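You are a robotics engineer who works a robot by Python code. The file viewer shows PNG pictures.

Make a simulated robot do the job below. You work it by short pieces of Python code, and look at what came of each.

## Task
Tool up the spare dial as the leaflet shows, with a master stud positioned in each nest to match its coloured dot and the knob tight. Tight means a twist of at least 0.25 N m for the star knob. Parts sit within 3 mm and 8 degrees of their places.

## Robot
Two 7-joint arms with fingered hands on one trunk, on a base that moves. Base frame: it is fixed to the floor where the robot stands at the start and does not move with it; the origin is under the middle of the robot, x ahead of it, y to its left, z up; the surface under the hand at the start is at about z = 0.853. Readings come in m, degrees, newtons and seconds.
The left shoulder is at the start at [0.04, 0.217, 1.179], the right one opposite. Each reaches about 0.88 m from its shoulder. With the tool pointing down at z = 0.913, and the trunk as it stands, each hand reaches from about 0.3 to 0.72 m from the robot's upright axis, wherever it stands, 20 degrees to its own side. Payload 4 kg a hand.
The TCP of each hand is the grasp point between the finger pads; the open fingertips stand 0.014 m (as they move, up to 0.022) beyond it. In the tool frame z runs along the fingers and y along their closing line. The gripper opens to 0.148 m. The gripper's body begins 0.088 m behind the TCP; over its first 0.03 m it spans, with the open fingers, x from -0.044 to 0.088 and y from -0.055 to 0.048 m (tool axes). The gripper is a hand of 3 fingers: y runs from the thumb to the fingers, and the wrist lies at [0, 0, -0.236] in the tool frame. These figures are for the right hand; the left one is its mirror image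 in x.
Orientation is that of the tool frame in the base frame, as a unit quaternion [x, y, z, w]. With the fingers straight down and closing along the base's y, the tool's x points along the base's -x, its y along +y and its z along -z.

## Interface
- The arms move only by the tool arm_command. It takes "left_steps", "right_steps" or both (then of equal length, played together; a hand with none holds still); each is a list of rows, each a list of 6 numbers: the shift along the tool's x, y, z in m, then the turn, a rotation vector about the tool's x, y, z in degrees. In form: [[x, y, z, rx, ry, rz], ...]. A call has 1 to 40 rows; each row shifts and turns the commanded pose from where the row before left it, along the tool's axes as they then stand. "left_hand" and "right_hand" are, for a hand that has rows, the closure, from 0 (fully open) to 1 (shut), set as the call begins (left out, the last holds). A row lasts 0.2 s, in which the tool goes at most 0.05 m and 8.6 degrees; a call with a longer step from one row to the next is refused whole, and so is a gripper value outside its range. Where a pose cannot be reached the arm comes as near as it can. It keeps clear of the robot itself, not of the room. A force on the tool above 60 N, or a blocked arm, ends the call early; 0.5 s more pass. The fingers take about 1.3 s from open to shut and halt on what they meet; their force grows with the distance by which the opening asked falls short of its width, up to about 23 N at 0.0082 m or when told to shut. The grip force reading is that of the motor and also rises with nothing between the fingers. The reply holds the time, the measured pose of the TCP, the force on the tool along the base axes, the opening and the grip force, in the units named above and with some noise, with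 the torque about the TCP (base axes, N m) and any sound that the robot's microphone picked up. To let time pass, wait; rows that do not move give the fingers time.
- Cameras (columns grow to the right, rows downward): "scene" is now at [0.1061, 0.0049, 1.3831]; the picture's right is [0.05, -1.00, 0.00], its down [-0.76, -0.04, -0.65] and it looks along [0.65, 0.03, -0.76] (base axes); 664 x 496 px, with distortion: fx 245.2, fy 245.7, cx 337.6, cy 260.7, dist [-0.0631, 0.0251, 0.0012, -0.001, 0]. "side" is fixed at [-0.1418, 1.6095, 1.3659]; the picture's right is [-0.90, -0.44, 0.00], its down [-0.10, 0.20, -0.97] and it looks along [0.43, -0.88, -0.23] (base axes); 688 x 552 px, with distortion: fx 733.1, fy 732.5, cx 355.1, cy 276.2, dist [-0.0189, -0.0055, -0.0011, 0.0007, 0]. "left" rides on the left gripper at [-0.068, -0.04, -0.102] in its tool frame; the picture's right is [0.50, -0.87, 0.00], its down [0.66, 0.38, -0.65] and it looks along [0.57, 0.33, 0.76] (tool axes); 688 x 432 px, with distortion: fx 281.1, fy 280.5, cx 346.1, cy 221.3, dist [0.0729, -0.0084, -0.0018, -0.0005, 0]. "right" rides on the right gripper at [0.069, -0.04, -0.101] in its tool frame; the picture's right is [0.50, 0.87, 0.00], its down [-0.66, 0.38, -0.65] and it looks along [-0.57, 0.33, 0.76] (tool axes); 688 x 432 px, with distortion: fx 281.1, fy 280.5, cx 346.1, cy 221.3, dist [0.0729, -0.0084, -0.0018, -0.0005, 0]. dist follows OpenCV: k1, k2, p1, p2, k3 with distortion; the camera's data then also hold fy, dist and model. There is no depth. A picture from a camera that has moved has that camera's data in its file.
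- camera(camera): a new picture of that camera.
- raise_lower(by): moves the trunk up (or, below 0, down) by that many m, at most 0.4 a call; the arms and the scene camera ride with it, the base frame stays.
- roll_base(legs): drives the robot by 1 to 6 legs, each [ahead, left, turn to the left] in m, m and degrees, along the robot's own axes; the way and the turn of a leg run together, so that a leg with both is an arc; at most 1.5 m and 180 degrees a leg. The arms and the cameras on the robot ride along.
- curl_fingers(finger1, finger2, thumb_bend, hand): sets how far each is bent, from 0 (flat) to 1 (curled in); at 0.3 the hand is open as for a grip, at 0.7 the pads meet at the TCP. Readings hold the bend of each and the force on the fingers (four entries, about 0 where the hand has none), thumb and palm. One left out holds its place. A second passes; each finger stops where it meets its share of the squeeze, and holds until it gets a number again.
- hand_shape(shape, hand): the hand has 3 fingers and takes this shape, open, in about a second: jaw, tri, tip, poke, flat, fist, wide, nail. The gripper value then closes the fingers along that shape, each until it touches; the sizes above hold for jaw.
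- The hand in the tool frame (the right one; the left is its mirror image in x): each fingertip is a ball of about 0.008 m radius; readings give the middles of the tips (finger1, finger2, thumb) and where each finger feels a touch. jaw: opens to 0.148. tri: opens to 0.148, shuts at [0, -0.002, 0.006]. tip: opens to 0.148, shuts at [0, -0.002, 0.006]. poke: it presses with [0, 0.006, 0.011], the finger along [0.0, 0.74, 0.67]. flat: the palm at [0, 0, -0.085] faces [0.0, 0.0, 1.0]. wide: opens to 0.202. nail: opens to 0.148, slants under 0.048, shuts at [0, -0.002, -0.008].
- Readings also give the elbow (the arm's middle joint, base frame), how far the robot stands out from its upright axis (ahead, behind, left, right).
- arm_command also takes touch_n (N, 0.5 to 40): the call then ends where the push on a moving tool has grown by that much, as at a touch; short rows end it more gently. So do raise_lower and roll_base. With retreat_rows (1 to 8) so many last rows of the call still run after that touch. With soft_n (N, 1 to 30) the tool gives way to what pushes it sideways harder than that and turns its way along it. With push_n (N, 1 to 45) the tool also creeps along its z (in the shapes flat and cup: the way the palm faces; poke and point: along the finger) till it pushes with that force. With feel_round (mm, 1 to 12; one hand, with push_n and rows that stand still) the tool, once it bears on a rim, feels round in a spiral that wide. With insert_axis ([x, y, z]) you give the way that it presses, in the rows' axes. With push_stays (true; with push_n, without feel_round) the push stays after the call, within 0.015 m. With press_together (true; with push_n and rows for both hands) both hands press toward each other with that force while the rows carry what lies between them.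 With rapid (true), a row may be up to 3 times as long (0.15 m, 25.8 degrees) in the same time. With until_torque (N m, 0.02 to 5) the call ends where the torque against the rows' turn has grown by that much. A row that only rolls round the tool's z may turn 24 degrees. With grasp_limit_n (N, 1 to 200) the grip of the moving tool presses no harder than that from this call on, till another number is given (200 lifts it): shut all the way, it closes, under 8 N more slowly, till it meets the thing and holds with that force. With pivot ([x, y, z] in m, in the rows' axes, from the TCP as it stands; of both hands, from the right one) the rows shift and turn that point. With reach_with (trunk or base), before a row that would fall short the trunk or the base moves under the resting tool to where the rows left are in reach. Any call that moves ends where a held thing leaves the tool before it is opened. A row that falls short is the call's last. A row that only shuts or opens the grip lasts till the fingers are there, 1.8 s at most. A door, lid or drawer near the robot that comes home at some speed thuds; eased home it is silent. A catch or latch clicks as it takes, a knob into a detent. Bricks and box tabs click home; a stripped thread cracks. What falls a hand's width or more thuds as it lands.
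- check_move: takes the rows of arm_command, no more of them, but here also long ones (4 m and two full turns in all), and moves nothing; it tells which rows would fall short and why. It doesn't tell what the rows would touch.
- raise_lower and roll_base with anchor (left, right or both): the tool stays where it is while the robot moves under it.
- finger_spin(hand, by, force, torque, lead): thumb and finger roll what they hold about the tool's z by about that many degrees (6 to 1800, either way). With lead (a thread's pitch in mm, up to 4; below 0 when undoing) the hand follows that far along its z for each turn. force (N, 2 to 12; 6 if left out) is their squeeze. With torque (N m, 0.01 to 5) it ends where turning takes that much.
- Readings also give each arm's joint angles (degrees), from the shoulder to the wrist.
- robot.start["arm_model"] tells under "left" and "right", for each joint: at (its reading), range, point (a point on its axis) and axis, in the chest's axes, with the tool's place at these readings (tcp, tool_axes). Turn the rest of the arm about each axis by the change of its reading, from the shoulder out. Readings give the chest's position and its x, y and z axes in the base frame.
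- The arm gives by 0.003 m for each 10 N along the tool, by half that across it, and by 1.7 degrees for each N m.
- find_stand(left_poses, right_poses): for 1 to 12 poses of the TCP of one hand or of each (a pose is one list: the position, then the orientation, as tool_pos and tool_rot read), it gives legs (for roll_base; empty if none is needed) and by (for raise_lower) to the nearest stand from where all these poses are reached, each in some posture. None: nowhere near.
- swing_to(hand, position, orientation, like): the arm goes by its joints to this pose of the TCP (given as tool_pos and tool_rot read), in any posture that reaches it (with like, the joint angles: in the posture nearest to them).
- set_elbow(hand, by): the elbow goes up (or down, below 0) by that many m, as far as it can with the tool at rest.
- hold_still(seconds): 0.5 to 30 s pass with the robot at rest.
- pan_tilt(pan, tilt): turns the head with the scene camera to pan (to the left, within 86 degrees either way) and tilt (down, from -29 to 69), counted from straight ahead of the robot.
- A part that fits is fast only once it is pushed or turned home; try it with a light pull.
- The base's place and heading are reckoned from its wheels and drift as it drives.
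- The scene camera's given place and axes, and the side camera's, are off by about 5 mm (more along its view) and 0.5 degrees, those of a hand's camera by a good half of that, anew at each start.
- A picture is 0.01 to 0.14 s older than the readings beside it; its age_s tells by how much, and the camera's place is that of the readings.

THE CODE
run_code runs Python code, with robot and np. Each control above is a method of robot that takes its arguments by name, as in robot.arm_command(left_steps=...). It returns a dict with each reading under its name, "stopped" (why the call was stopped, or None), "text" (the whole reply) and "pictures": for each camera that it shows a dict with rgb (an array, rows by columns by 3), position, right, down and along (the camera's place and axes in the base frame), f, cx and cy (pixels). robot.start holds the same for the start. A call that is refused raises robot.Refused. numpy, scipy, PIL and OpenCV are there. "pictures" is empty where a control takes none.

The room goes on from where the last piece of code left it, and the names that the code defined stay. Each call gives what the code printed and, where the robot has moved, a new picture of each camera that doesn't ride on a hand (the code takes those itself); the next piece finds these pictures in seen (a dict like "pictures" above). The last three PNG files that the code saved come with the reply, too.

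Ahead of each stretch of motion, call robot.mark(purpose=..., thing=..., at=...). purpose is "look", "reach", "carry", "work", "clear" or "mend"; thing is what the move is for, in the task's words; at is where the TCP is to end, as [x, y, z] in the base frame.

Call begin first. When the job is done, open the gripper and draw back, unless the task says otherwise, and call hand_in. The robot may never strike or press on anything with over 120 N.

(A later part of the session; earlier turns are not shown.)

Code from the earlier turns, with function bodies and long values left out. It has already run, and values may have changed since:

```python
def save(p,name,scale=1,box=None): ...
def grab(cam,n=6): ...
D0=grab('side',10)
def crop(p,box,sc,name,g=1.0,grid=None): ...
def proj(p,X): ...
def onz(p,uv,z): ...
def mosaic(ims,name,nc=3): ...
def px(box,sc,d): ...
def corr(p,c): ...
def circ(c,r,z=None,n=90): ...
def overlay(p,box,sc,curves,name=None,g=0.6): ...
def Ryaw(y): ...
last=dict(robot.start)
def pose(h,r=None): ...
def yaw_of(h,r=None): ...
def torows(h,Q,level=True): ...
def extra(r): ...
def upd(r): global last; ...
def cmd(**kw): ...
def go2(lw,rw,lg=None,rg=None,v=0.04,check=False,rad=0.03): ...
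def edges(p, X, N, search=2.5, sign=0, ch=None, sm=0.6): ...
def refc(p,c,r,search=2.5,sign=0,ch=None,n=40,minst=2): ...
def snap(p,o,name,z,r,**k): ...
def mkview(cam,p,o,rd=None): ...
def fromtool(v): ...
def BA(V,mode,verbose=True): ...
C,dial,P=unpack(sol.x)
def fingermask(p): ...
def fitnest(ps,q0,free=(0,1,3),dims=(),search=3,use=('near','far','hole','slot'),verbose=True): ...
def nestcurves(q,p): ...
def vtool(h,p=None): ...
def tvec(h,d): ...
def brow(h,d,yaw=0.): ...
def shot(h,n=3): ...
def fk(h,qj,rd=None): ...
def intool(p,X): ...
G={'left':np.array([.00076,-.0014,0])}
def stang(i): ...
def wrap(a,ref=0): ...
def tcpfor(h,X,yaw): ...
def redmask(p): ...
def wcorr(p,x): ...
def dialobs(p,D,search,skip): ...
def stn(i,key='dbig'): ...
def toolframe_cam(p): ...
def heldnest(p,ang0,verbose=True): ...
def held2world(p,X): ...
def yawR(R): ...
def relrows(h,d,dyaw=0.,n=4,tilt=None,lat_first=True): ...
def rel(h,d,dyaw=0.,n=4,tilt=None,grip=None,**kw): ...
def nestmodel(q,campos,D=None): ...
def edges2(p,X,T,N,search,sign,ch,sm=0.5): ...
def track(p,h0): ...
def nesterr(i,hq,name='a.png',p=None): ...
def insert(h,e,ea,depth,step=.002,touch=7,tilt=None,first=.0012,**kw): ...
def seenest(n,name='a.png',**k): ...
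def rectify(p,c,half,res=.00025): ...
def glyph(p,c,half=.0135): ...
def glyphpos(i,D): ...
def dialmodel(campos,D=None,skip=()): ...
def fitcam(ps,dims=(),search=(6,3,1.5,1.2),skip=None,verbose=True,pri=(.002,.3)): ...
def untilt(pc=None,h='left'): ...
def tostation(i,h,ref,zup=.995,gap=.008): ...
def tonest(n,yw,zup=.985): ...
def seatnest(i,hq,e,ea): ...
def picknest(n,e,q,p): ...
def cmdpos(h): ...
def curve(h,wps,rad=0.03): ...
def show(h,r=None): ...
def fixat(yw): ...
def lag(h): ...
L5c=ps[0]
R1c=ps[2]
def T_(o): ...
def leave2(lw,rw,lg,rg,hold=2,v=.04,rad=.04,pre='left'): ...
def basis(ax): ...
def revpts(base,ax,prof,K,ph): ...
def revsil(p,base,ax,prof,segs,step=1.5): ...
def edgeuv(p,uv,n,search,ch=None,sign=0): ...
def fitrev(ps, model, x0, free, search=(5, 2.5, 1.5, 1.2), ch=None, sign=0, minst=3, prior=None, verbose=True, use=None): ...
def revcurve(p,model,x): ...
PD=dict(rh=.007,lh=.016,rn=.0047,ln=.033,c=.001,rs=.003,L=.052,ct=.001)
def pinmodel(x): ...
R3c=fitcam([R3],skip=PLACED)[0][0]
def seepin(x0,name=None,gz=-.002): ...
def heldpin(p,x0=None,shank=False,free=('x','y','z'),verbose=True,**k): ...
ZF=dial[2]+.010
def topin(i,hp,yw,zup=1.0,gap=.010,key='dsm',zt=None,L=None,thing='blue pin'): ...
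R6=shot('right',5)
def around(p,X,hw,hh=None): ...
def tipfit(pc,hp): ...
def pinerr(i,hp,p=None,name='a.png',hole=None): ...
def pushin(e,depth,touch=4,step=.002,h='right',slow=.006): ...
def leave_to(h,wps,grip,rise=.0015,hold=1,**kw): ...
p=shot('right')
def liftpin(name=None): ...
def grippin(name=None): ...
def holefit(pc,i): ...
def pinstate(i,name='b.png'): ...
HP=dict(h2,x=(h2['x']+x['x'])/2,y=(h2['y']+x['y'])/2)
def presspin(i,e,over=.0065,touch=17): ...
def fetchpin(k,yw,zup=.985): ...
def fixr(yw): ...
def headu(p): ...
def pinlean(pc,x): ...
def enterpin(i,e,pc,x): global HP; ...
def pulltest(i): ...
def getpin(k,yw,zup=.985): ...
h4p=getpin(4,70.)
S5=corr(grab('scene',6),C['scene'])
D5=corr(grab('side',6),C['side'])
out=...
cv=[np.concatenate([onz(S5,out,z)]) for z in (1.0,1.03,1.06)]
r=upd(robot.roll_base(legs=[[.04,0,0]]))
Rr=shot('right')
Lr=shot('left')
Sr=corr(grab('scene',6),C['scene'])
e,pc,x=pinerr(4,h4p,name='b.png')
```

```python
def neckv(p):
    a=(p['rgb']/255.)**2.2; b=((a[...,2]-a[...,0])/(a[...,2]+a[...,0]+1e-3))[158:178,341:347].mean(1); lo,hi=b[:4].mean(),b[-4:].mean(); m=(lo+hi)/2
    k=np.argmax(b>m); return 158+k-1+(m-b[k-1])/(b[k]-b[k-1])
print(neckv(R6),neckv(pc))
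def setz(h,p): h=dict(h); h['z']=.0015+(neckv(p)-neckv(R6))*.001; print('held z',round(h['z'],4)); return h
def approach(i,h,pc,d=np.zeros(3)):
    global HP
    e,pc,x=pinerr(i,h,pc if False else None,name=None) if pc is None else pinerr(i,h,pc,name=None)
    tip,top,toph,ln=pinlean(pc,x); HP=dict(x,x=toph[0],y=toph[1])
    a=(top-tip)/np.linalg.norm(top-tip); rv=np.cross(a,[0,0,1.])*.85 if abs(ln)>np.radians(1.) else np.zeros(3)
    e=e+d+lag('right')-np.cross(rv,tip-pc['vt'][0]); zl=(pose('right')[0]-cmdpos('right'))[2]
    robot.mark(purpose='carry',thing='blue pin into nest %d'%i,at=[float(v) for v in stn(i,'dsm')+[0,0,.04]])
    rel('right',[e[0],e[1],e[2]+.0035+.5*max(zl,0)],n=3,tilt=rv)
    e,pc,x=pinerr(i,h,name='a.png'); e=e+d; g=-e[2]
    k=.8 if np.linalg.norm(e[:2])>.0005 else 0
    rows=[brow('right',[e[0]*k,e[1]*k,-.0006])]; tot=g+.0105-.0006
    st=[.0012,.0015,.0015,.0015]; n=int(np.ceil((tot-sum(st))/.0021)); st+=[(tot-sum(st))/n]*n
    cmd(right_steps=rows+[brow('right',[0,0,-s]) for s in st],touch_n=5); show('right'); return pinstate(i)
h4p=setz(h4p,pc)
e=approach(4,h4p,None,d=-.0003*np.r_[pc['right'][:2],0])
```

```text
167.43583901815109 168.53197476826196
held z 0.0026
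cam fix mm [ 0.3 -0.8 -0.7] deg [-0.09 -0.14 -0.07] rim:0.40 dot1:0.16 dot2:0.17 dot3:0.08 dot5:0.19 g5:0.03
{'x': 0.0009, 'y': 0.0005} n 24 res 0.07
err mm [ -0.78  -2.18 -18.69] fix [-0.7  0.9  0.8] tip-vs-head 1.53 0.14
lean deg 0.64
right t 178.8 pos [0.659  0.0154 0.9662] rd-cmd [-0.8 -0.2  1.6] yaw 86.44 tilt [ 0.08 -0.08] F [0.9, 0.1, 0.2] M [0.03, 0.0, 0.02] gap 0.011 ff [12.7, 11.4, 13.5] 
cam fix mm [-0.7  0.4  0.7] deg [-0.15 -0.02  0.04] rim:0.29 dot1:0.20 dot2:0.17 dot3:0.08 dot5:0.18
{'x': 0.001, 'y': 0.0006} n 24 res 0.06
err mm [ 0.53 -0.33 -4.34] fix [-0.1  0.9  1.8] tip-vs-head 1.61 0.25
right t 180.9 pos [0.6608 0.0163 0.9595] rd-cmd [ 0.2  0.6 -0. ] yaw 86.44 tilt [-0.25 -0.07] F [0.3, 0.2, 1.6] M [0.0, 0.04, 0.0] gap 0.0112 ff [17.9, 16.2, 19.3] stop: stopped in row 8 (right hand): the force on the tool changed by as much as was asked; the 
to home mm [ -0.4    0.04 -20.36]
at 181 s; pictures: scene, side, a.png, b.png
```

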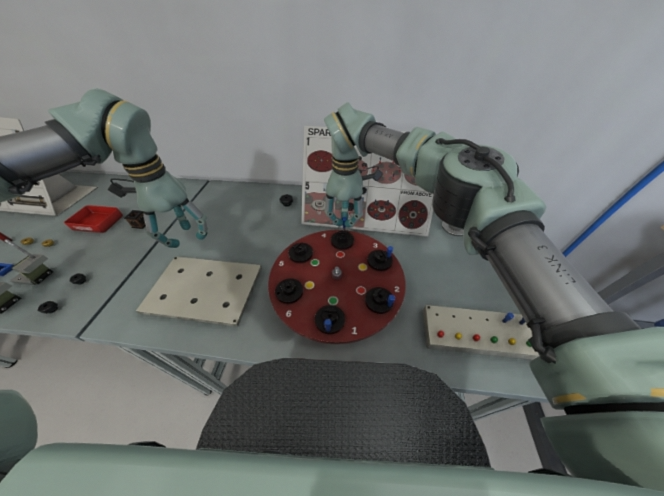

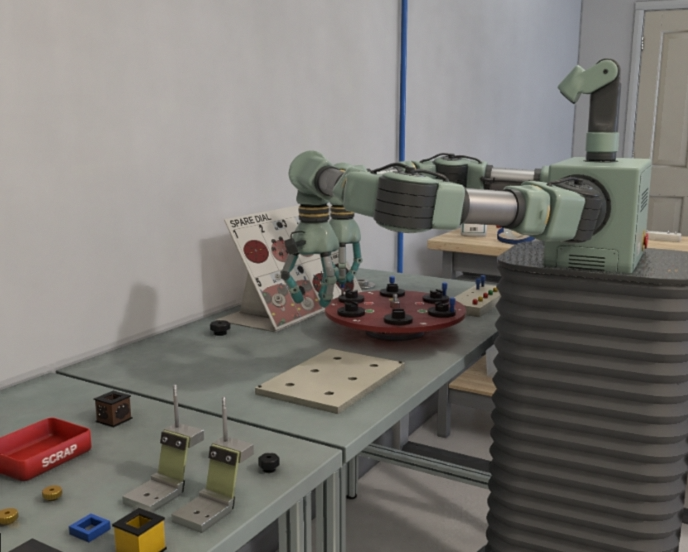

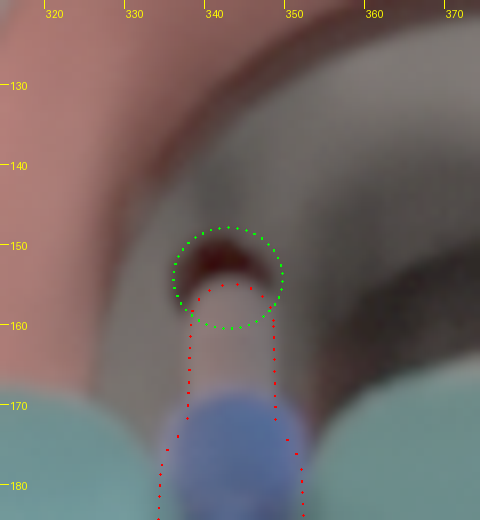

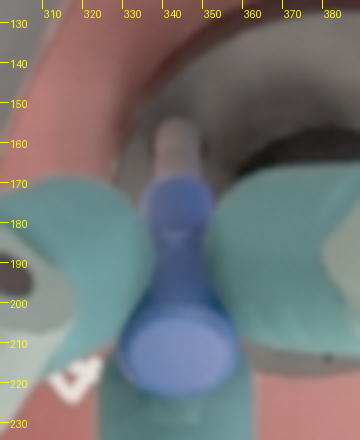

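```python
Lr=fitcam([shot('left',8)])[0][0]; Dr=corr(grab('side',12),C['side']); Rr=fitcam([shot('right',8)])[0][0]
top=held2world(Rr,[HP['x'],HP['y'],HP['z']]); xw=dict(PD,x=top[0],y=top[1],z=top[2],shank=True); hole=circ(stn(4,'dsm'),.0042,ZF,40); print(top-stn(4,'dsm'))
mosaic([overlay(Lr,around(Lr,top-[0,0,.04],16,22),13,[revcurve(Lr,pinmodel,xw),hole],None,.55),overlay(Dr,around(Dr,top-[0,0,.04],16,22),13,[revcurve(Dr,pinmodel,xw),hole[::4]],None,.55),overlay(Rr,(327,140,359,184),13,[hole],None,.55)],'a.png')
```

```text
cam fix mm [-2.5 -0.4  1.1] deg [ 0.34 -0.13  0.03] rim:0.31 dot1:0.17 dot2:0.28 dot4:0.19 dot6:0.16 g3:0.10 g4:0.37 g6:0.11
cam fix mm [ 0.3 -0.2  0.7] deg [-0.07 -0.12 -0.04] rim:0.29 dot1:0.20 dot2:0.17 dot3:0.08 dot5:0.19
[ 0.0004 -0.      0.0624]
cell 416 572
at 181 s; pictures: a.png
```

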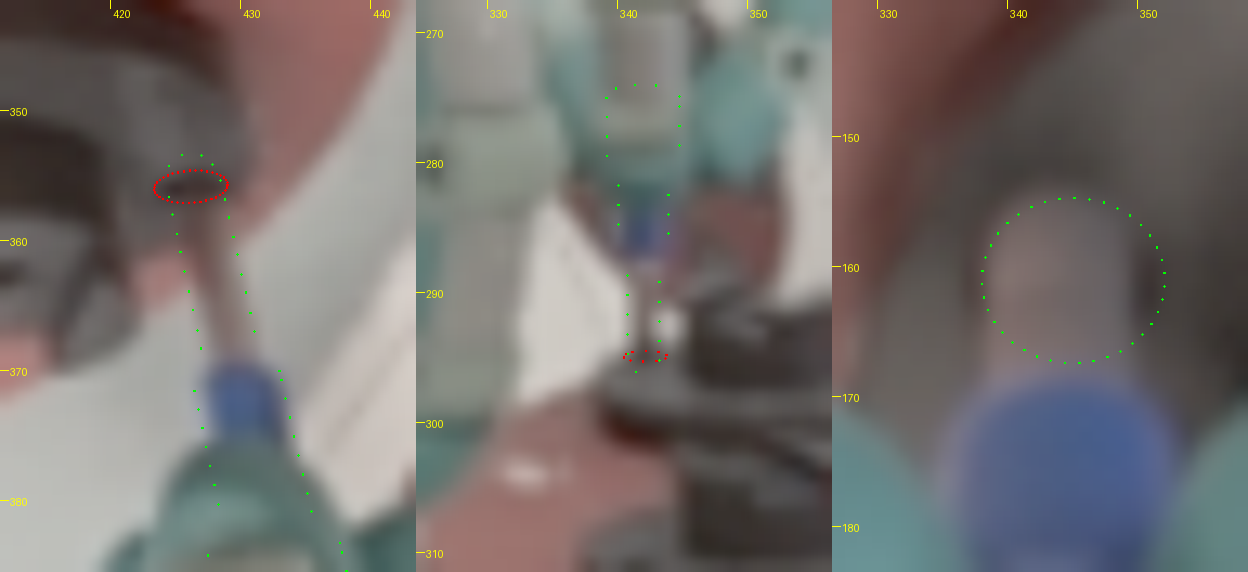

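```python
PD['L']=.053
rows=[brow('right',[-.0006,.0006,.0006]),brow('right',[-.0004,.0005,0])]+[brow('right',[0,0,-s]) for s in (.001,.0015,.0015,.0015,.002,.002)]
cmd(right_steps=rows,touch_n=5); show('right'); e=pinstate(4)
```

```text
right t 183.1 pos [0.6582 0.0154 0.9525] rd-cmd [-1.5 -1.3  2. ] yaw 86.35 tilt [0. 0.] F [0.1, 1.2, 3.6] M [0.02, -0.02, 0.01] gap 0.0111 ff [17.0, 16.2, 19.0] 
to home mm [  1.81  -0.31 -13.19]
at 183 s; pictures: scene, side, b.png
```

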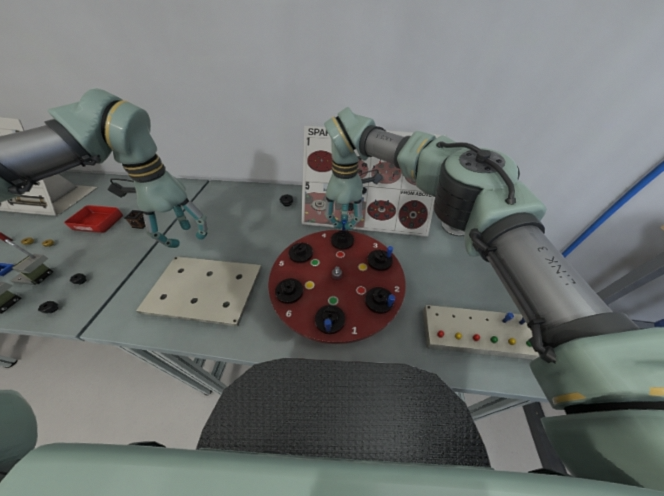

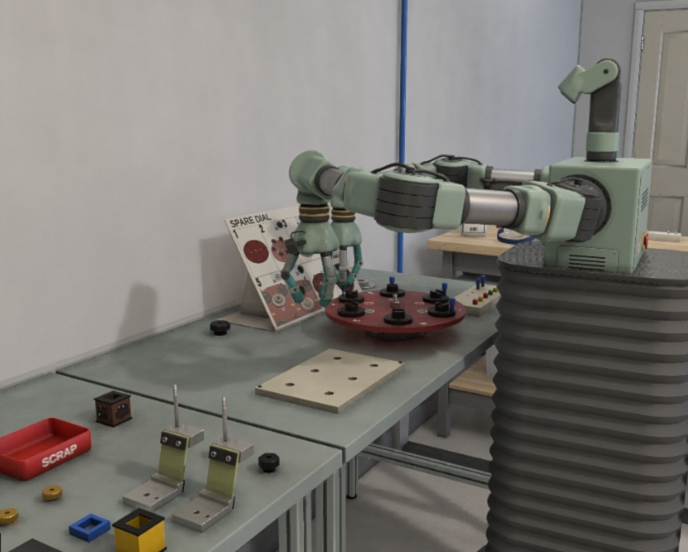

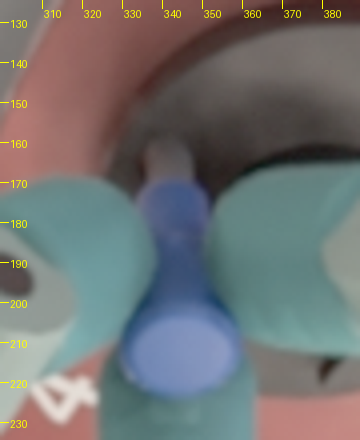

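```python
HP['x']-=.0009; HP['y']-=.0005
e=presspin(4,np.array([.0012,.0003,e[2]]),over=.0065)
if abs(e[2])<.0015: e=pulltest(4)
```

```text
right t 186.3 pos [0.6587 0.0166 0.939 ] rd-cmd [-1.9 -0.6  6.7] yaw 86.35 tilt [ 0.16 -0.01] F [0.8, 1.6, 12.0] M [0.0, 0.03, 0.01] gap 0.0117 ff [24.5, 20.8, 23.7] 
to home mm [0.31 0.05 0.41]
right t 187.9 pos [0.6605 0.0163 0.9404] rd-cmd [-0.2 -0.9 -3.3] yaw 86.19 tilt [-0.25 -0.07] F [-2.2, -0.3, -8.2] M [-0.01, 0.02, 0.01] gap 0.011 ff [19.7, 18.3, 19.2] 
to home mm [-0.23 -0.42 -1.29]
at 188 s; pictures: scene, side, b.png
```

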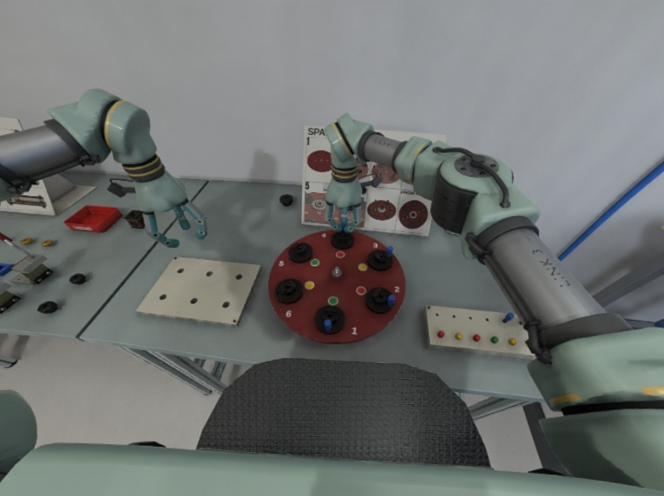

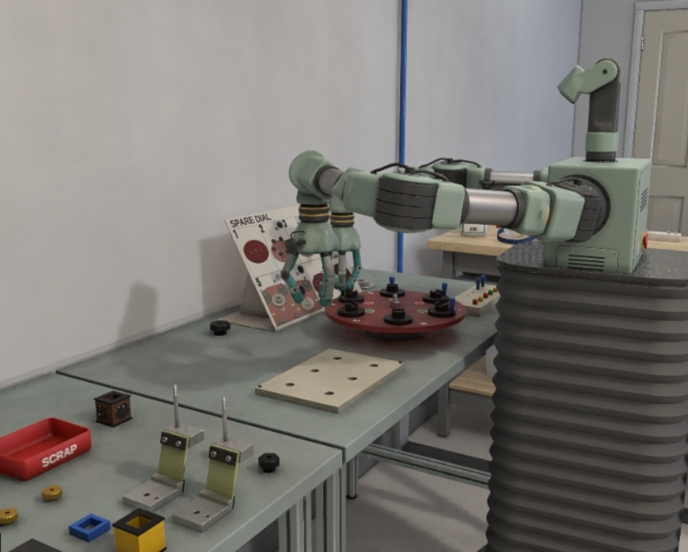

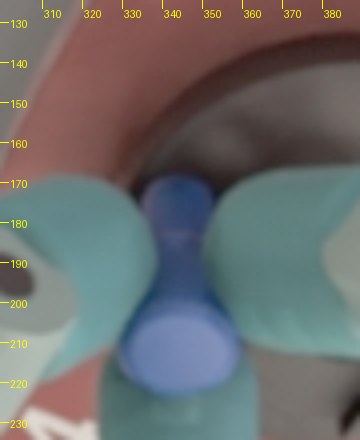

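```python
def pulltest(i):
    robot.mark(purpose='work',thing='light pull on blue pin %d'%i,at=[float(v) for v in stn(i,'dsm')+[0,0,.041]])
    d=.9438-HP['z']*1.0+.0008-cmdpos('right')[2]
    cmd(right_steps=[brow('right',[0,0,d*f]) for f in (.5,.35,.15)]+[[0]*6]*2); show('right'); return pinstate(i)
h5p=getpin(5,158.,zup=.99)
topin(5,h5p,146.,zup=1.015,gap=.015)
p=shot('right',4); h5p=setz(h5p,p)
e,pc,x=pinerr(5,h5p,p,name='b.png'); _=pinlean(pc,x); _=holefit(pc,5); print(last['right_joint angles'])
```

```text
19 every row is in reach
right t 194.9 pos [ 0.4248 -0.3771  0.9187] rd-cmd [-1.5 -1.1 -1.2] yaw 157.85 tilt [ 0.11 -0.02] F [-0.5, 0.4, -0.3] M [0.0, 0.02, 0.0] gap 0.0258 ff [0.0, 0.1, 0.0] 
{'x': 0.4236, 'y': -0.3779, 'z': 0.8955} n 63 res 0.09
err mm [ -0.28  -1.97 -23.18] vt-rd [-1.2  1.1  1.2]
right t 196.0 pos [ 0.4228 -0.379   0.8962] rd-cmd [-2.3 -0.2  0.4] yaw 157.85 tilt [ 0.11 -0.02] F [0.7, -0.2, 0.0] M [0.04, 0.03, 0.03] gap 0.0258 ff [0.0, 0.0, 0.1] 
{'x': 0.4237, 'y': -0.3776, 'z': 0.8947} n 74 res 0.07
err mm [ 0.74 -0.97  1.28] vt-rd [-0.2  2.3 -0.3]
right t 197.4 pos [ 0.4233 -0.3789  0.8964] rd-cmd [-1.6 -0.1  0.4] yaw 157.85 tilt [ 0.11 -0.02] F [0.9, 0.3, 0.7] M [0.0, -0.01, 0.0] gap 0.008 ff [14.1, 12.4, 14.3] 
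Traceback (most recent call last):
  File "code79", line 6, in <module>
    h5p=getpin(5,158.,zup=.99)
  File "code71", line 10, in getpin
    return grippin(None)
  File "code61", line 10, in grippin
    if not .008<last['right_finger_gap']<.016: raise Exception('grip')
                                               ^^^^^^^^^^^^^^^^^^^^^^^
Exception: grip
at 197 s; pictures: scene, side
```

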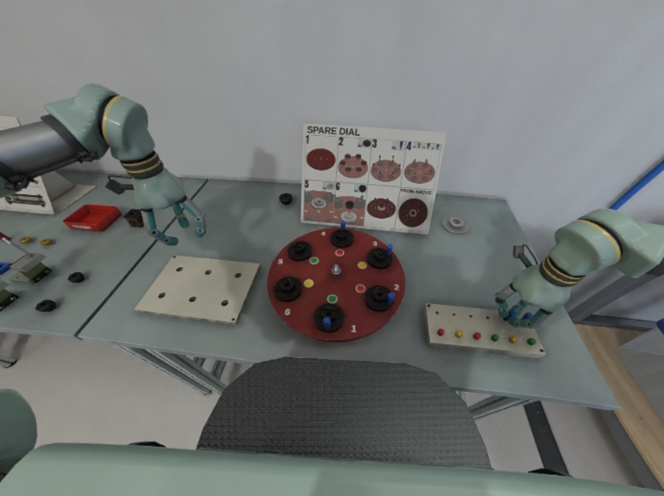

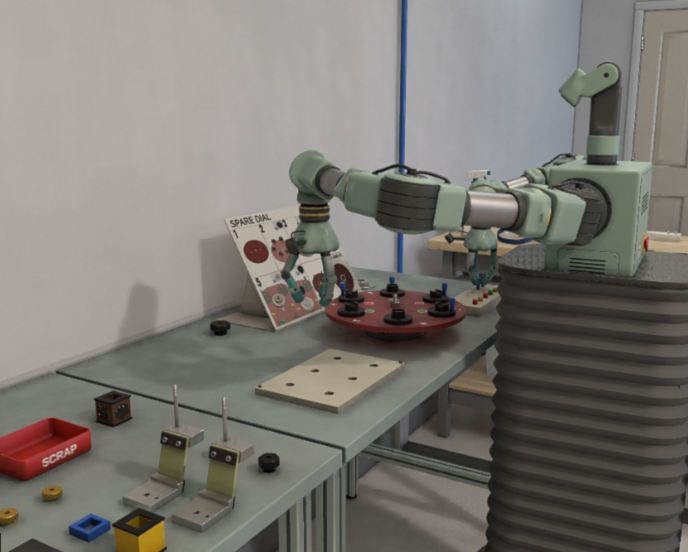

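```python
print(last['right_fingertips'],last['right_touch'],last['right_joint angles'],last['chest position'],last['right_elbow'])
p=shot('right'); crop(p,(295,140,395,245),4,'a.png',.6,10)
```

```text
[[0.0115, 0.0082, 0.0063], [-0.0104, 0.0063, 0.0052], [0.0001, -0.0116, 0.0058]] [[0.0065, 0.0051, 0.0061], [-0.0054, 0.0025, 0.0054], [0.0004, -0.0061, 0.0053]] [102.2, 72.7, -113.9, 120.6, -121.0, 92.3, -47.9] [0.0427, 0.0012, 1.1786] [0.2165, -0.5563, 1.1928]
at 197 s; pictures: a.png
```

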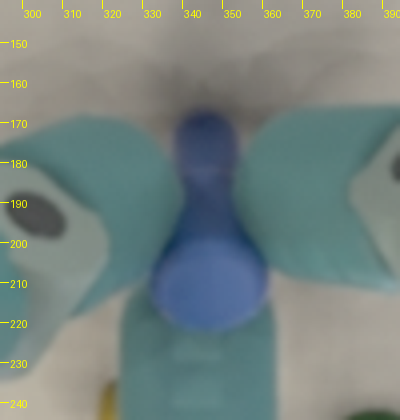

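```python
def grippin(name=None):
    cmd(right_steps=[[0]*6]*2,right_hand=1.0,grasp_limit_n=20); show('right')
    if not (.006<last['right_finger_gap']<.016 and min(last['right_finger forces'][k] for k in (0,1,4))>5): raise Exception('grip')
    return liftpin(name)
h5p=liftpin()
topin(5,h5p,146.,zup=1.015,gap=.015)
p=shot('right',4); h5p=setz(h5p,p)
e,pc,x=pinerr(5,h5p,p,name='b.png'); _=pinlean(pc,x); _=holefit(pc,5); print(last['right_joint angles'])
```

```text
right t 198.7 pos [ 0.4253 -0.3793  0.9328] rd-cmd [ 0.4 -0.2  1.9] yaw 157.85 tilt [ 0.11 -0.02] F [0.0, 0.0, -0.1] M [0.0, -0.03, 0.0] gap 0.0081 ff [14.1, 12.5, 14.4] 
{'x': -0.0012, 'y': 0.0009, 'z': 0.0015} n 15 res 0.09
18 every row is in reach 146.0
right t 203.7 pos [0.5929 0.1506 0.9772] rd-cmd [ 0.3 -0.2 -0.2] yaw 146.03 tilt [ 0. -0.] F [-0.5, -0.2, -1.0] M [0.04, 0.0, -0.01] gap 0.0072 ff [14.2, 11.3, 15.6] 
held z 0.0023
cam fix mm [ 0.9  1.  -1.1] deg [-0.    0.   -0.04] rim:0.34 dot2:0.18 dot3:0.16 dot4:0.08 dot6:0.17 g6:0.38
{'x': -0.0008, 'y': 0.001} n 11 res 0.07
err mm [  2.22  -0.87 -17.58] fix [-1.1  0.4  2.2] tip-vs-head 0.45 0.05
lean deg 0.27
[98.3, -18.8, -101.6, 39.8, -107.1, 104.9, -31.6]
at 204 s; pictures: scene, side, b.png
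```

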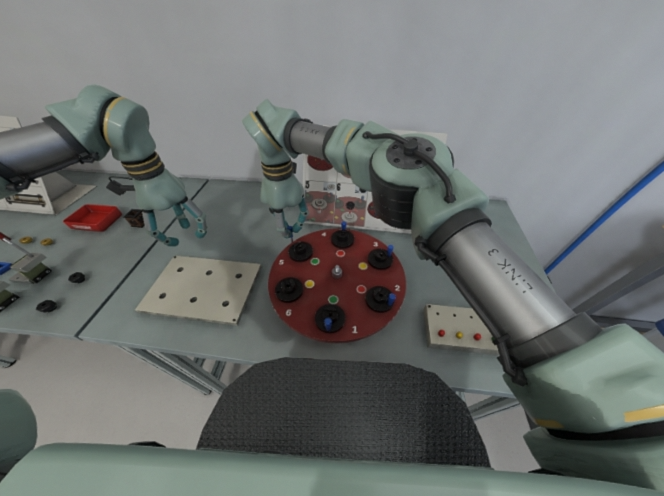

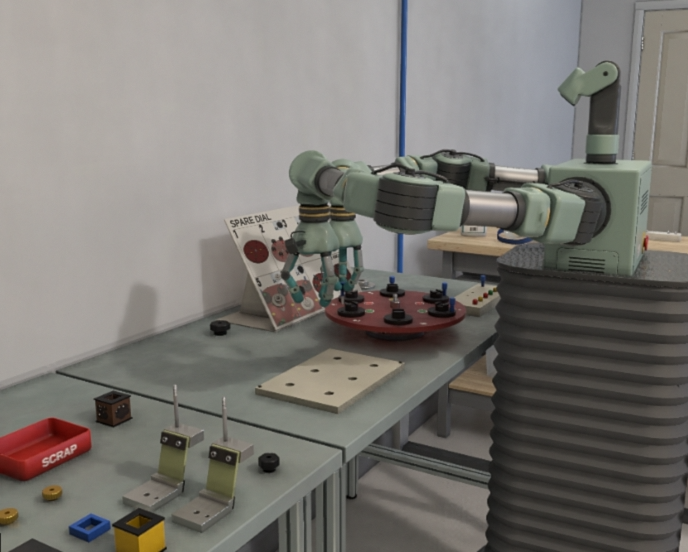

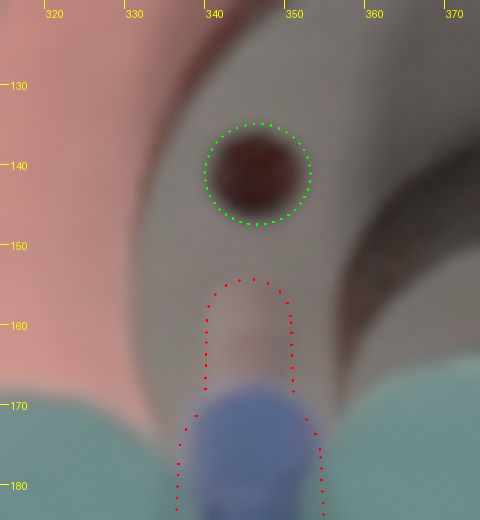

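```python
h5p['z']=.0014
e=approach(5,h5p,None)
if e[2]>-.017:
    e=presspin(5,e*[.8,.8,1],over=.006)
    if abs(e[2])<.0015: e=pulltest(5)
```

```text
cam fix mm [ 0.9  1.  -1. ] deg [ 0.   -0.   -0.04] rim:0.32 dot2:0.18 dot3:0.17 dot4:0.07 dot6:0.17 g6:0.38
{'x': -0.0006, 'y': 0.0011} n 10 res 0.07
err mm [  2.46  -0.87 -16.77] fix [-1.1  0.4  2.2] tip-vs-head 0.66 0.2
lean deg 0.21
right t 204.8 pos [0.5943 0.1501 0.9651] rd-cmd [-1.2  0.1  0.7] yaw 146.03 tilt [ 0. -0.] F [-0.4, 0.0, -0.5] M [0.0, -0.02, 0.02] gap 0.0069 ff [14.0, 11.0, 15.3] 
cam fix mm [1.2 0.4 1.1] deg [ 0.    0.04 -0.02] rim:0.35 dot2:0.20 dot3:0.17 dot4:0.10 dot6:0.17
{'x': -0.0004, 'y': 0.0016} n 7 res 0.13
err mm [ 0.39 -0.13 -3.66] fix [0.  0.5 1.2] tip-vs-head 0.84 0.68
right t 207.2 pos [0.5961 0.1493 0.9513] rd-cmd [ 0.6 -0.7  1.1] yaw 146.03 tilt [0.14 0.08] F [-0.1, 0.1, 2.7] M [0.04, 0.03, 0.03] gap 0.007 ff [19.2, 16.5, 20.8] 
to home mm [ -1.     1.03 -10.73]
right t 210.2 pos [0.5951 0.1506 0.939 ] rd-cmd [ 0.1 -0.4  4.5] yaw 145.81 tilt [0.18 0.19] F [-1.3, 0.3, 12.1] M [-0.06, -0.04, 0.04] gap 0.0078 ff [23.8, 20.2, 25.3] 
to home mm [-0.04  0.    0.51]
right t 211.8 pos [0.5948 0.1514 0.9408] rd-cmd [-0.   0.7 -2.6] yaw 146.03 tilt [-0.11  0.03] F [-0.9, -0.6, -6.0] M [0.01, 0.02, 0.02] gap 0.0076 ff [21.0, 16.6, 21.4] 
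to home mm [-0.12 -0.32 -0.79]
at 212 s; pictures: scene, side, a.png, b.png
```

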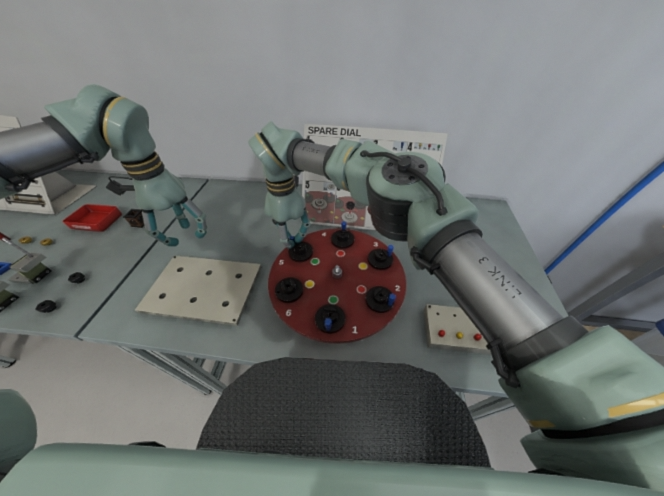

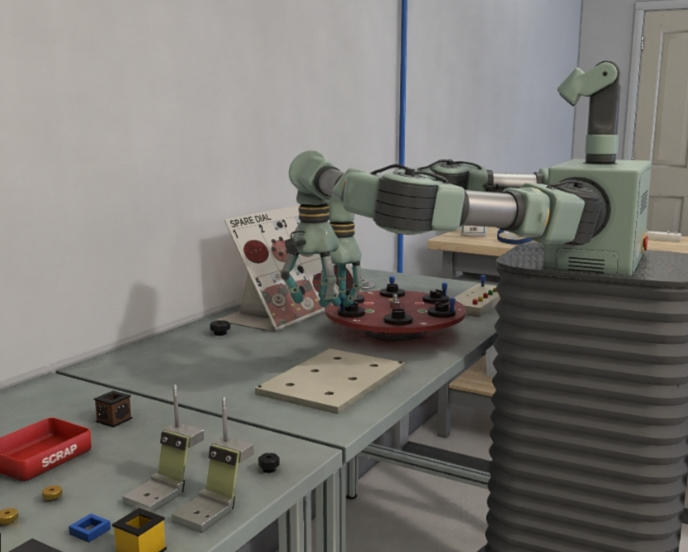

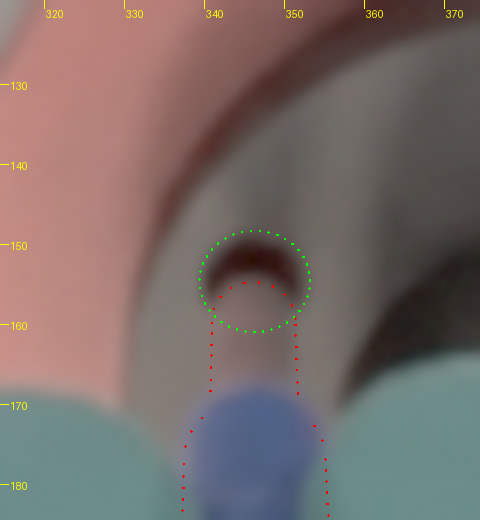

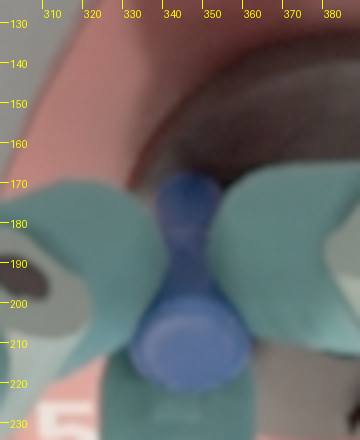

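```python
P['pin6']=P['pin6']+[-.002,-.002,0]
h6p=getpin(6,176.,zup=.99)
topin(6,h6p,206.,zup=1.015,gap=.015)
p=shot('right',4); print(neckv(p))
e,pc,x=pinerr(6,h6p,p,name='b.png'); _=pinlean(pc,x); _=holefit(pc,6); print(last['right_joint angles'])
```

```text
22 every row is in reach
right t 219.3 pos [ 0.4244 -0.4185  0.9187] rd-cmd [ 1.6 -0.4 -0.1] yaw 175.87 tilt [0.12 0.11] F [0.2, 0.7, -0.1] M [0.01, 0.0, -0.01] gap 0.0258 ff [0.0, 0.0, 0.0] 
{'x': 0.4203, 'y': -0.419, 'z': 0.8947} n 64 res 0.07
err mm [ -1.34  -0.68 -23.26] vt-rd [-3.1  0.   0.4]
right t 220.5 pos [ 0.4223 -0.418   0.8959] rd-cmd [-0.3  1.   0.5] yaw 175.87 tilt [0.23 0.11] F [0.8, 1.1, 0.5] M [0.02, 0.0, 0.01] gap 0.0258 ff [0.0, 0.0, 0.1] 
{'x': 0.4209, 'y': -0.42, 'z': 0.8952} n 70 res 0.18
err mm [-0.51 -0.02  0.77] vt-rd [-1.2 -2.1  1.1]
right t 221.9 pos [ 0.4222 -0.4181  0.8957] rd-cmd [-0.5  1.1  0. ] yaw 175.87 tilt [0.12 0.11] F [1.1, 0.1, -0.7] M [0.0, 0.04, -0.01] gap 0.0097 ff [13.3, 12.1, 12.9] 
right t 223.3 pos [ 0.422  -0.42    0.9324] rd-cmd [-0.3 -0.8  1.8] yaw 175.87 tilt [0.12 0.11] F [1.1, 0.1, -0.6] M [0.04, -0.01, -0.01] gap 0.0099 ff [13.4, 11.9, 13.1] 
{'x': -0.0008, 'y': -0.0006, 'z': 0.0015} n 14 res 0.07
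19 every row is in reach 206.0
right t 228.5 pos [0.4466 0.1572 0.978 ] rd-cmd [ 0.7 -0.3  1.7] yaw 206.13 tilt [-0.22 -0.05] F [-0.8, -0.2, 0.2] M [-0.01, 0.02, 0.0] gap 0.0096 ff [15.2, 10.6, 15.3] 
167.3444632013659
cam fix mm [-0.7 -0.4 -1.5] deg [0.03 0.05 0.1 ] rim:0.18 dot1:0.14 dot3:0.18 dot4:0.18 dot5:0.13 g1:0.30
{'x': 0.0002, 'y': 0.0002} n 12 res 0.05
err mm [  2.98   1.78 -15.52] fix [-2.   0.1  0. ] tip-vs-head 0.98 0.79
lean deg 0.23
[103.4, -10.4, -99.0, 84.4, -104.6, 95.9, -52.5]
at 229 s; pictures: scene, side, b.png
```

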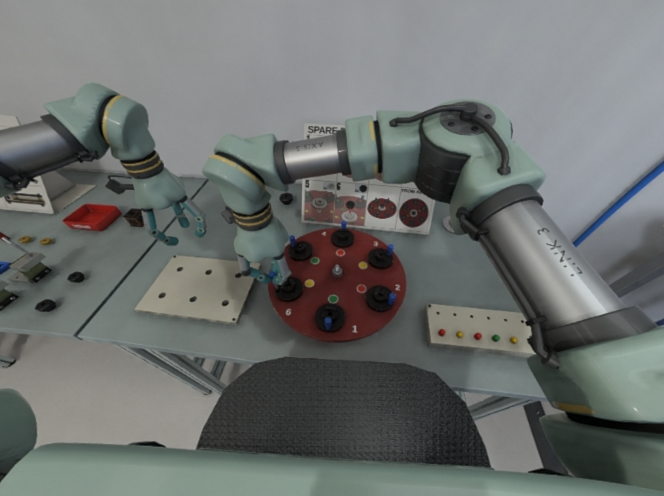

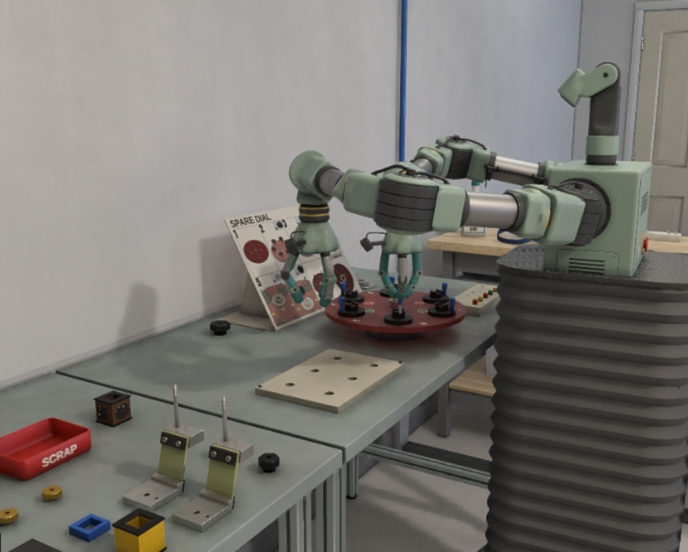

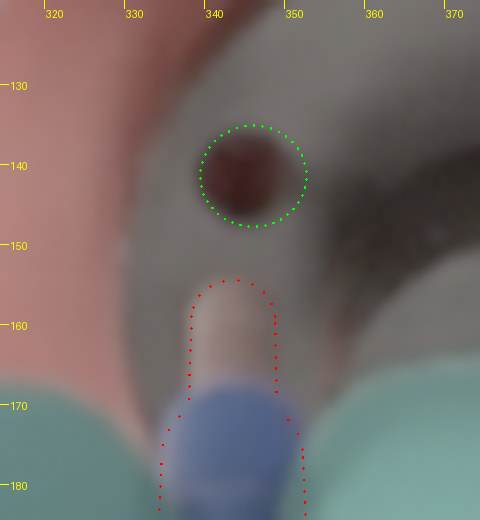

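```python
e=approach(6,h6p,None,d=-.0006*np.r_[pc['right'][:2],0])
if e[2]>-.017:
    e=presspin(6,e*[.8,.8,1],over=.006)
    if abs(e[2])<.0015: e=pulltest(6)
```

```text
cam fix mm [-0.7 -0.3 -1.5] deg [0.04 0.05 0.1 ] rim:0.18 dot1:0.15 dot3:0.18 dot4:0.18 dot5:0.14 g1:0.30
{'x': 0.0002, 'y': 0.0002} n 13 res 0.06
err mm [  2.99   1.78 -15.54] fix [-2.   0.2  0.1] tip-vs-head 0.99 0.8
lean deg 0.22
right t 229.7 pos [0.4495 0.1598 0.9656] rd-cmd [0.6 0.3 0.6] yaw 206.13 tilt [-0.22 -0.05] F [0.7, -0.5, -0.8] M [0.02, -0.01, 0.01] gap 0.0095 ff [15.4, 9.8, 15.4] 
cam fix mm [1.2 1.1 1. ] deg [ 0.05 -0.   -0.03] rim:0.14 dot1:0.19 dot3:0.13 dot4:0.17 dot5:0.20
{'x': 0.0002, 'y': 0.0002} n 21 res 0.14
err mm [ 0.1  -0.77 -5.31] fix [-1.9  0.   2.2] tip-vs-head 1.01 0.74
right t 232.3 pos [0.4494 0.1596 0.9519] rd-cmd [1.  0.3 2.4] yaw 206.13 tilt [-0.11 -0.03] F [0.7, 0.0, 1.1] M [0.01, 0.01, 0.02] gap 0.0097 ff [20.9, 14.1, 20.5] 
to home mm [ -0.34  -0.15 -11.23]
right t 235.1 pos [0.4476 0.1598 0.9391] rd-cmd [-0.7  0.6  4.8] yaw 206.13 tilt [-0.28  0.17] F [-1.3, -1.6, 13.1] M [-0.02, 0.01, 0.01] gap 0.0104 ff [25.2, 18.0, 24.7] 
to home mm [-0.32 -0.27  0.55]
right t 236.7 pos [0.4484 0.1601 0.9419] rd-cmd [ 0.1  0.9 -1.4] yaw 206.13 tilt [-0.33 -0.08] F [-1.6, -0.8, -7.1] M [-0.03, 0.03, 0.01] gap 0.0098 ff [21.6, 13.8, 21.2] 
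to home mm [-0.32 -0.2  -0.92]
at 237 s; pictures: scene, side, a.png, b.png
```

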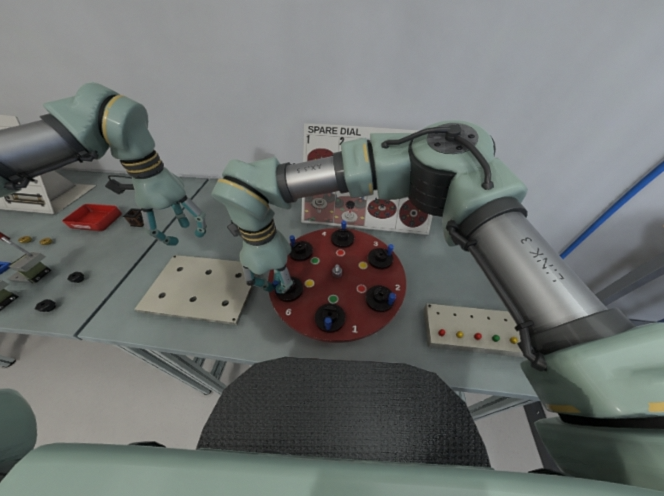

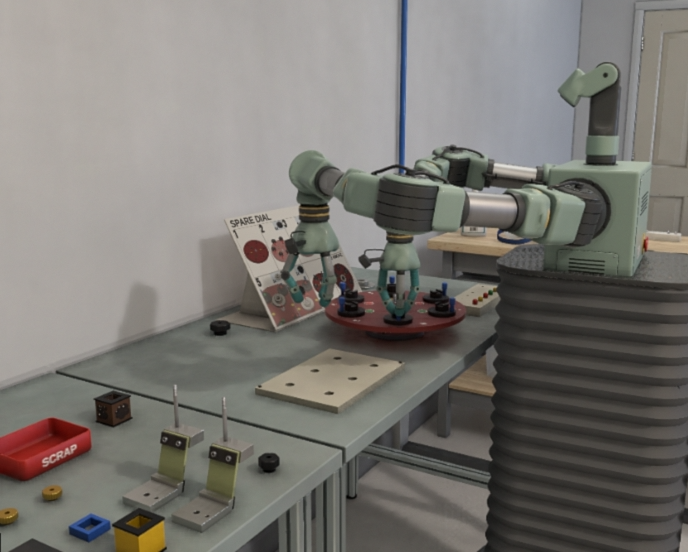

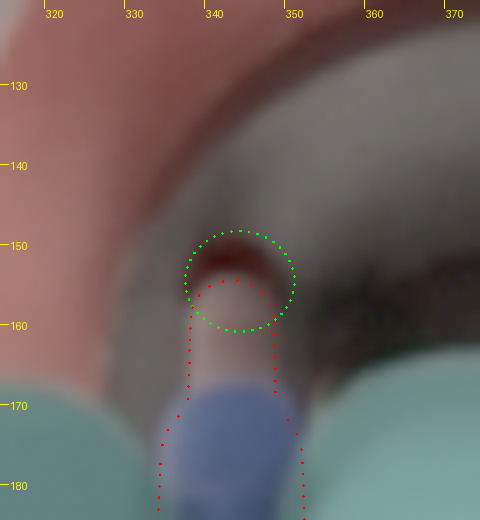

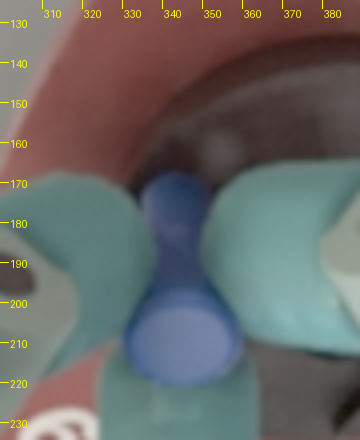

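```python
SD=dict(r=.007,hc=.007,ht=.012,rt=.003,rm=.0058,rs=.0037,L=.014,ct=.001)
def studmodel(x):
    # origin: underside of the head
    pr=np.array([[x['ht'],x['rt']],[(x['ht']+x['hc'])/2,x['rm']],[x['hc'],x['r']],[0,x['r']],[0,x['rs']],[-x['L']+x['ct']*1.5,x['rs']],[-x['L'],x['rs']-x['ct']]])
    return np.array([x['x'],x['y'],x['z']]),[x.get('tx',0),x.get('ty',0),1],pr,[[0,1,2,3]]+([[4,5,6]] if x.get('shank') else [])
st0=onz(R1c,px((280,0),6,{0:(955,992)})[0],.872)[0]; print(st0)
xs=fitrev([L5c,R3c],studmodel,dict(SD,x=st0[0],y=st0[1],z=.8655),['x','y','z','r','hc','ht','rt','rm'],search=(6,3,2,1.2),ch=[0,.3,.7],sign=1,prior={'z':.001,'rt':.001,'hc':.003})
Dc=corr(D0,C['side'])
mosaic([overlay(p,around(p,[xs['x'],xs['y'],.871],w),int(450/2/w),[revcurve(p,studmodel,xs)],None,.7) for p,w in ((L5c,22),(R3c,22),(Dc,8))],'a.png')
ST={}
for k,u in enumerate([(955,992),(880,815),(797,609),(698,362),(575,50)]): ST[k+1]=onz(R1c,px((280,0),6,{0:u})[0],.872)[0]
print(ST)
```

```text
[ 0.3848 -0.2152  0.872 ]
{'x': 0.3845, 'y': -0.2157, 'z': 0.8662, 'r': 0.007, 'hc': 0.0109, 'ht': 0.0139, 'rt': 0.003, 'rm': 0.0049} n 92 res 0.15
cell 448 448
{1: array([ 0.3848, -0.2152,  0.872 ]), 2: array([ 0.3823, -0.2555,  0.872 ]), 3: array([ 0.3794, -0.295 ,  0.872 ]), 4: array([ 0.3767, -0.3345,  0.872 ]), 5: array([ 0.3739, -0.3749,  0.872 ])}
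at 237 s; pictures: a.png
```

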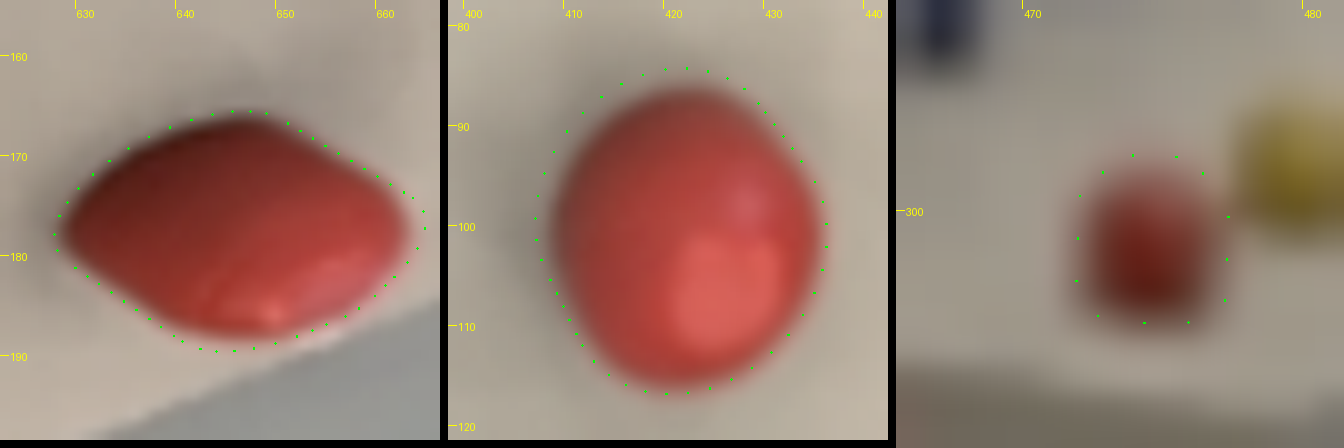

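```python
SD.update(r=.007,hc=.0102,ht=.0135,rt=.003,rm=.0052)
P['pin6']=P['pin6']-[-.002,-.002,0]
ST={k:np.r_[P['pin%d'%k][:2]+[-.0518,.0036],.8655] for k in range(1,7)}
SCH={'red':[0,.3,.7],'green':[.6,0,.4],'yellow':[0,0,1.]}; SCOL={1:'red',2:'yellow',3:'red',4:'green',5:'yellow',6:'green'}
def seestud(k,x0,name=None,gz=.0165):
    p=shot('right'); x=fitrev([p],studmodel,dict(SD,x=x0['x'],y=x0['y'],z=.8648),['x','y','z'],search=(8,3,1.5,1.2),ch=SCH[SCOL[k]],sign=1,prior={'z':.0004})
    t,R=p['vt']; e=np.array([x['x'],x['y'],x['z']+gz])-(t+R@G['right']); print('err mm',(e*1000).round(2),'vt-rd',((t-p['rd'][0])*1000).round(1))
    if name: u=proj(p,[x['x'],x['y'],x['z']+.005])[0]; overlay(p,np.r_[u-45,u+45],4,[revcurve(p,studmodel,x)],name)
    return e,x,p
def overstud(k,yw,zup=.99,hold=2):
    t=ST[k]+[0,-.0005,0]; p=cmdpos('right'); y0=yaw_of('right')
    robot.mark(purpose='reach',thing=SCOL[k]+' master stud',at=[float(t[0]),float(t[1]),.881])
    leave_to('right',[[p[0],p[1],zup,y0],[t[0],t[1],zup-.015,yw],[t[0],t[1],.908,yw]],.835,rise=.0001,hold=hold)
    return seestud(k,dict(x=ST[k][0],y=ST[k][1]),'a.png')
e,x,p=overstud(6,206.); print(last['right_joint angles'])
```

```text
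22 every row is in reach
right t 243.7 pos [ 0.3718 -0.4159  0.9071] rd-cmd [ 0.2 -1.3  1.6] yaw 206.24 tilt [0.28 0.3 ] F [-0.5, -0.2, 0.1] M [-0.01, -0.01, 0.01] gap 0.024 ff [0.0, 0.0, 0.1] 
{'x': 0.3675, 'y': -0.4192, 'z': 0.8555} n 48 res 0.21
err mm [ -3.52  -1.91 -35.94] vt-rd [-1.  -1.7  0.9]
[114.2, 84.4, -123.2, 126.3, -123.0, 96.9, -104.0]
at 244 s; pictures: scene, side, a.png
```

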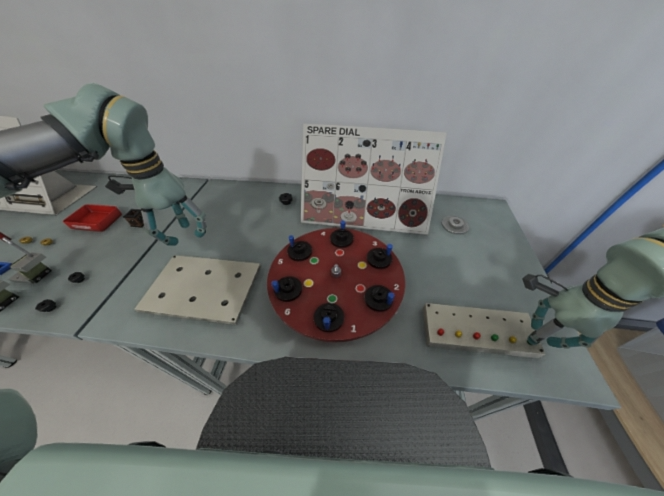

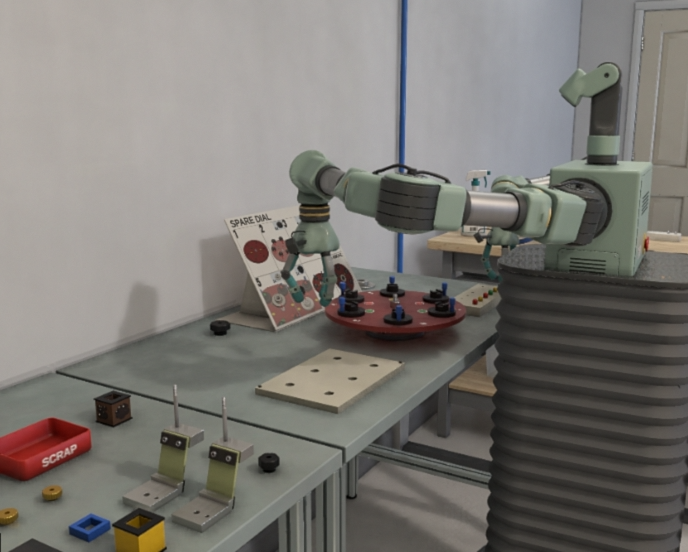

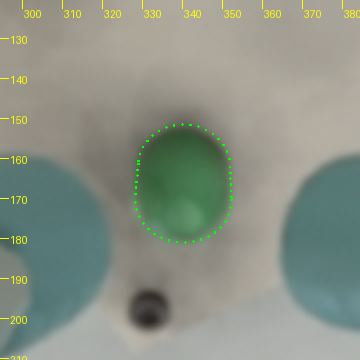

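```python
save(p,'b.png',1)
ims=[]
for k,views_ in ((6,[p]),(5,[p]),(4,[p,R1c]),(3,[R1c]),(2,[R3c,R1c]),(1,[R3c,R1c])):
    for q in views_:
        u=proj(q,ST[k]+[0,0,.006])[0]
        if u[1]<12: continue
        print(k,SCOL[k],end=' '); xx=fitrev([q],studmodel,dict(SD,x=ST[k][0],y=ST[k][1],z=.8648),['x','y','r'],search=(8,3,1.5,1.2),ch=SCH[SCOL[k]],sign=1)
        if q is p: ims.append(overlay(q,np.r_[u-25,u+25],6,[revcurve(q,studmodel,xx)]))
ims.append(crop(Dc,(468,278,506,308),12,None,.7,10)); mosaic(ims,'a.png',4)
```

```text
6 green {'x': 0.3706, 'y': -0.4151, 'r': 0.0064} n 48 res 0.27
5 yellow {'x': 0.3736, 'y': -0.3753, 'r': 0.0062} n 38 res 0.22
4 green {'x': 0.3768, 'y': -0.3339, 'r': 0.0068} n 33 res 0.16
3 red {'x': 0.3795, 'y': -0.2939, 'r': 0.0068} n 30 res 0.09
2 yellow {'x': 0.3817, 'y': -0.2548, 'r': 0.0069} n 55 res 0.17
2 yellow {'x': 0.3824, 'y': -0.2543, 'r': 0.0068} n 29 res 0.22
1 red {'x': 0.3843, 'y': -0.2144, 'r': 0.0069} n 46 res 0.09
1 red {'x': 0.385, 'y': -0.2139, 'r': 0.007} n 27 res 0.06
cell 456 360
at 244 s; pictures: b.png, a.png
```

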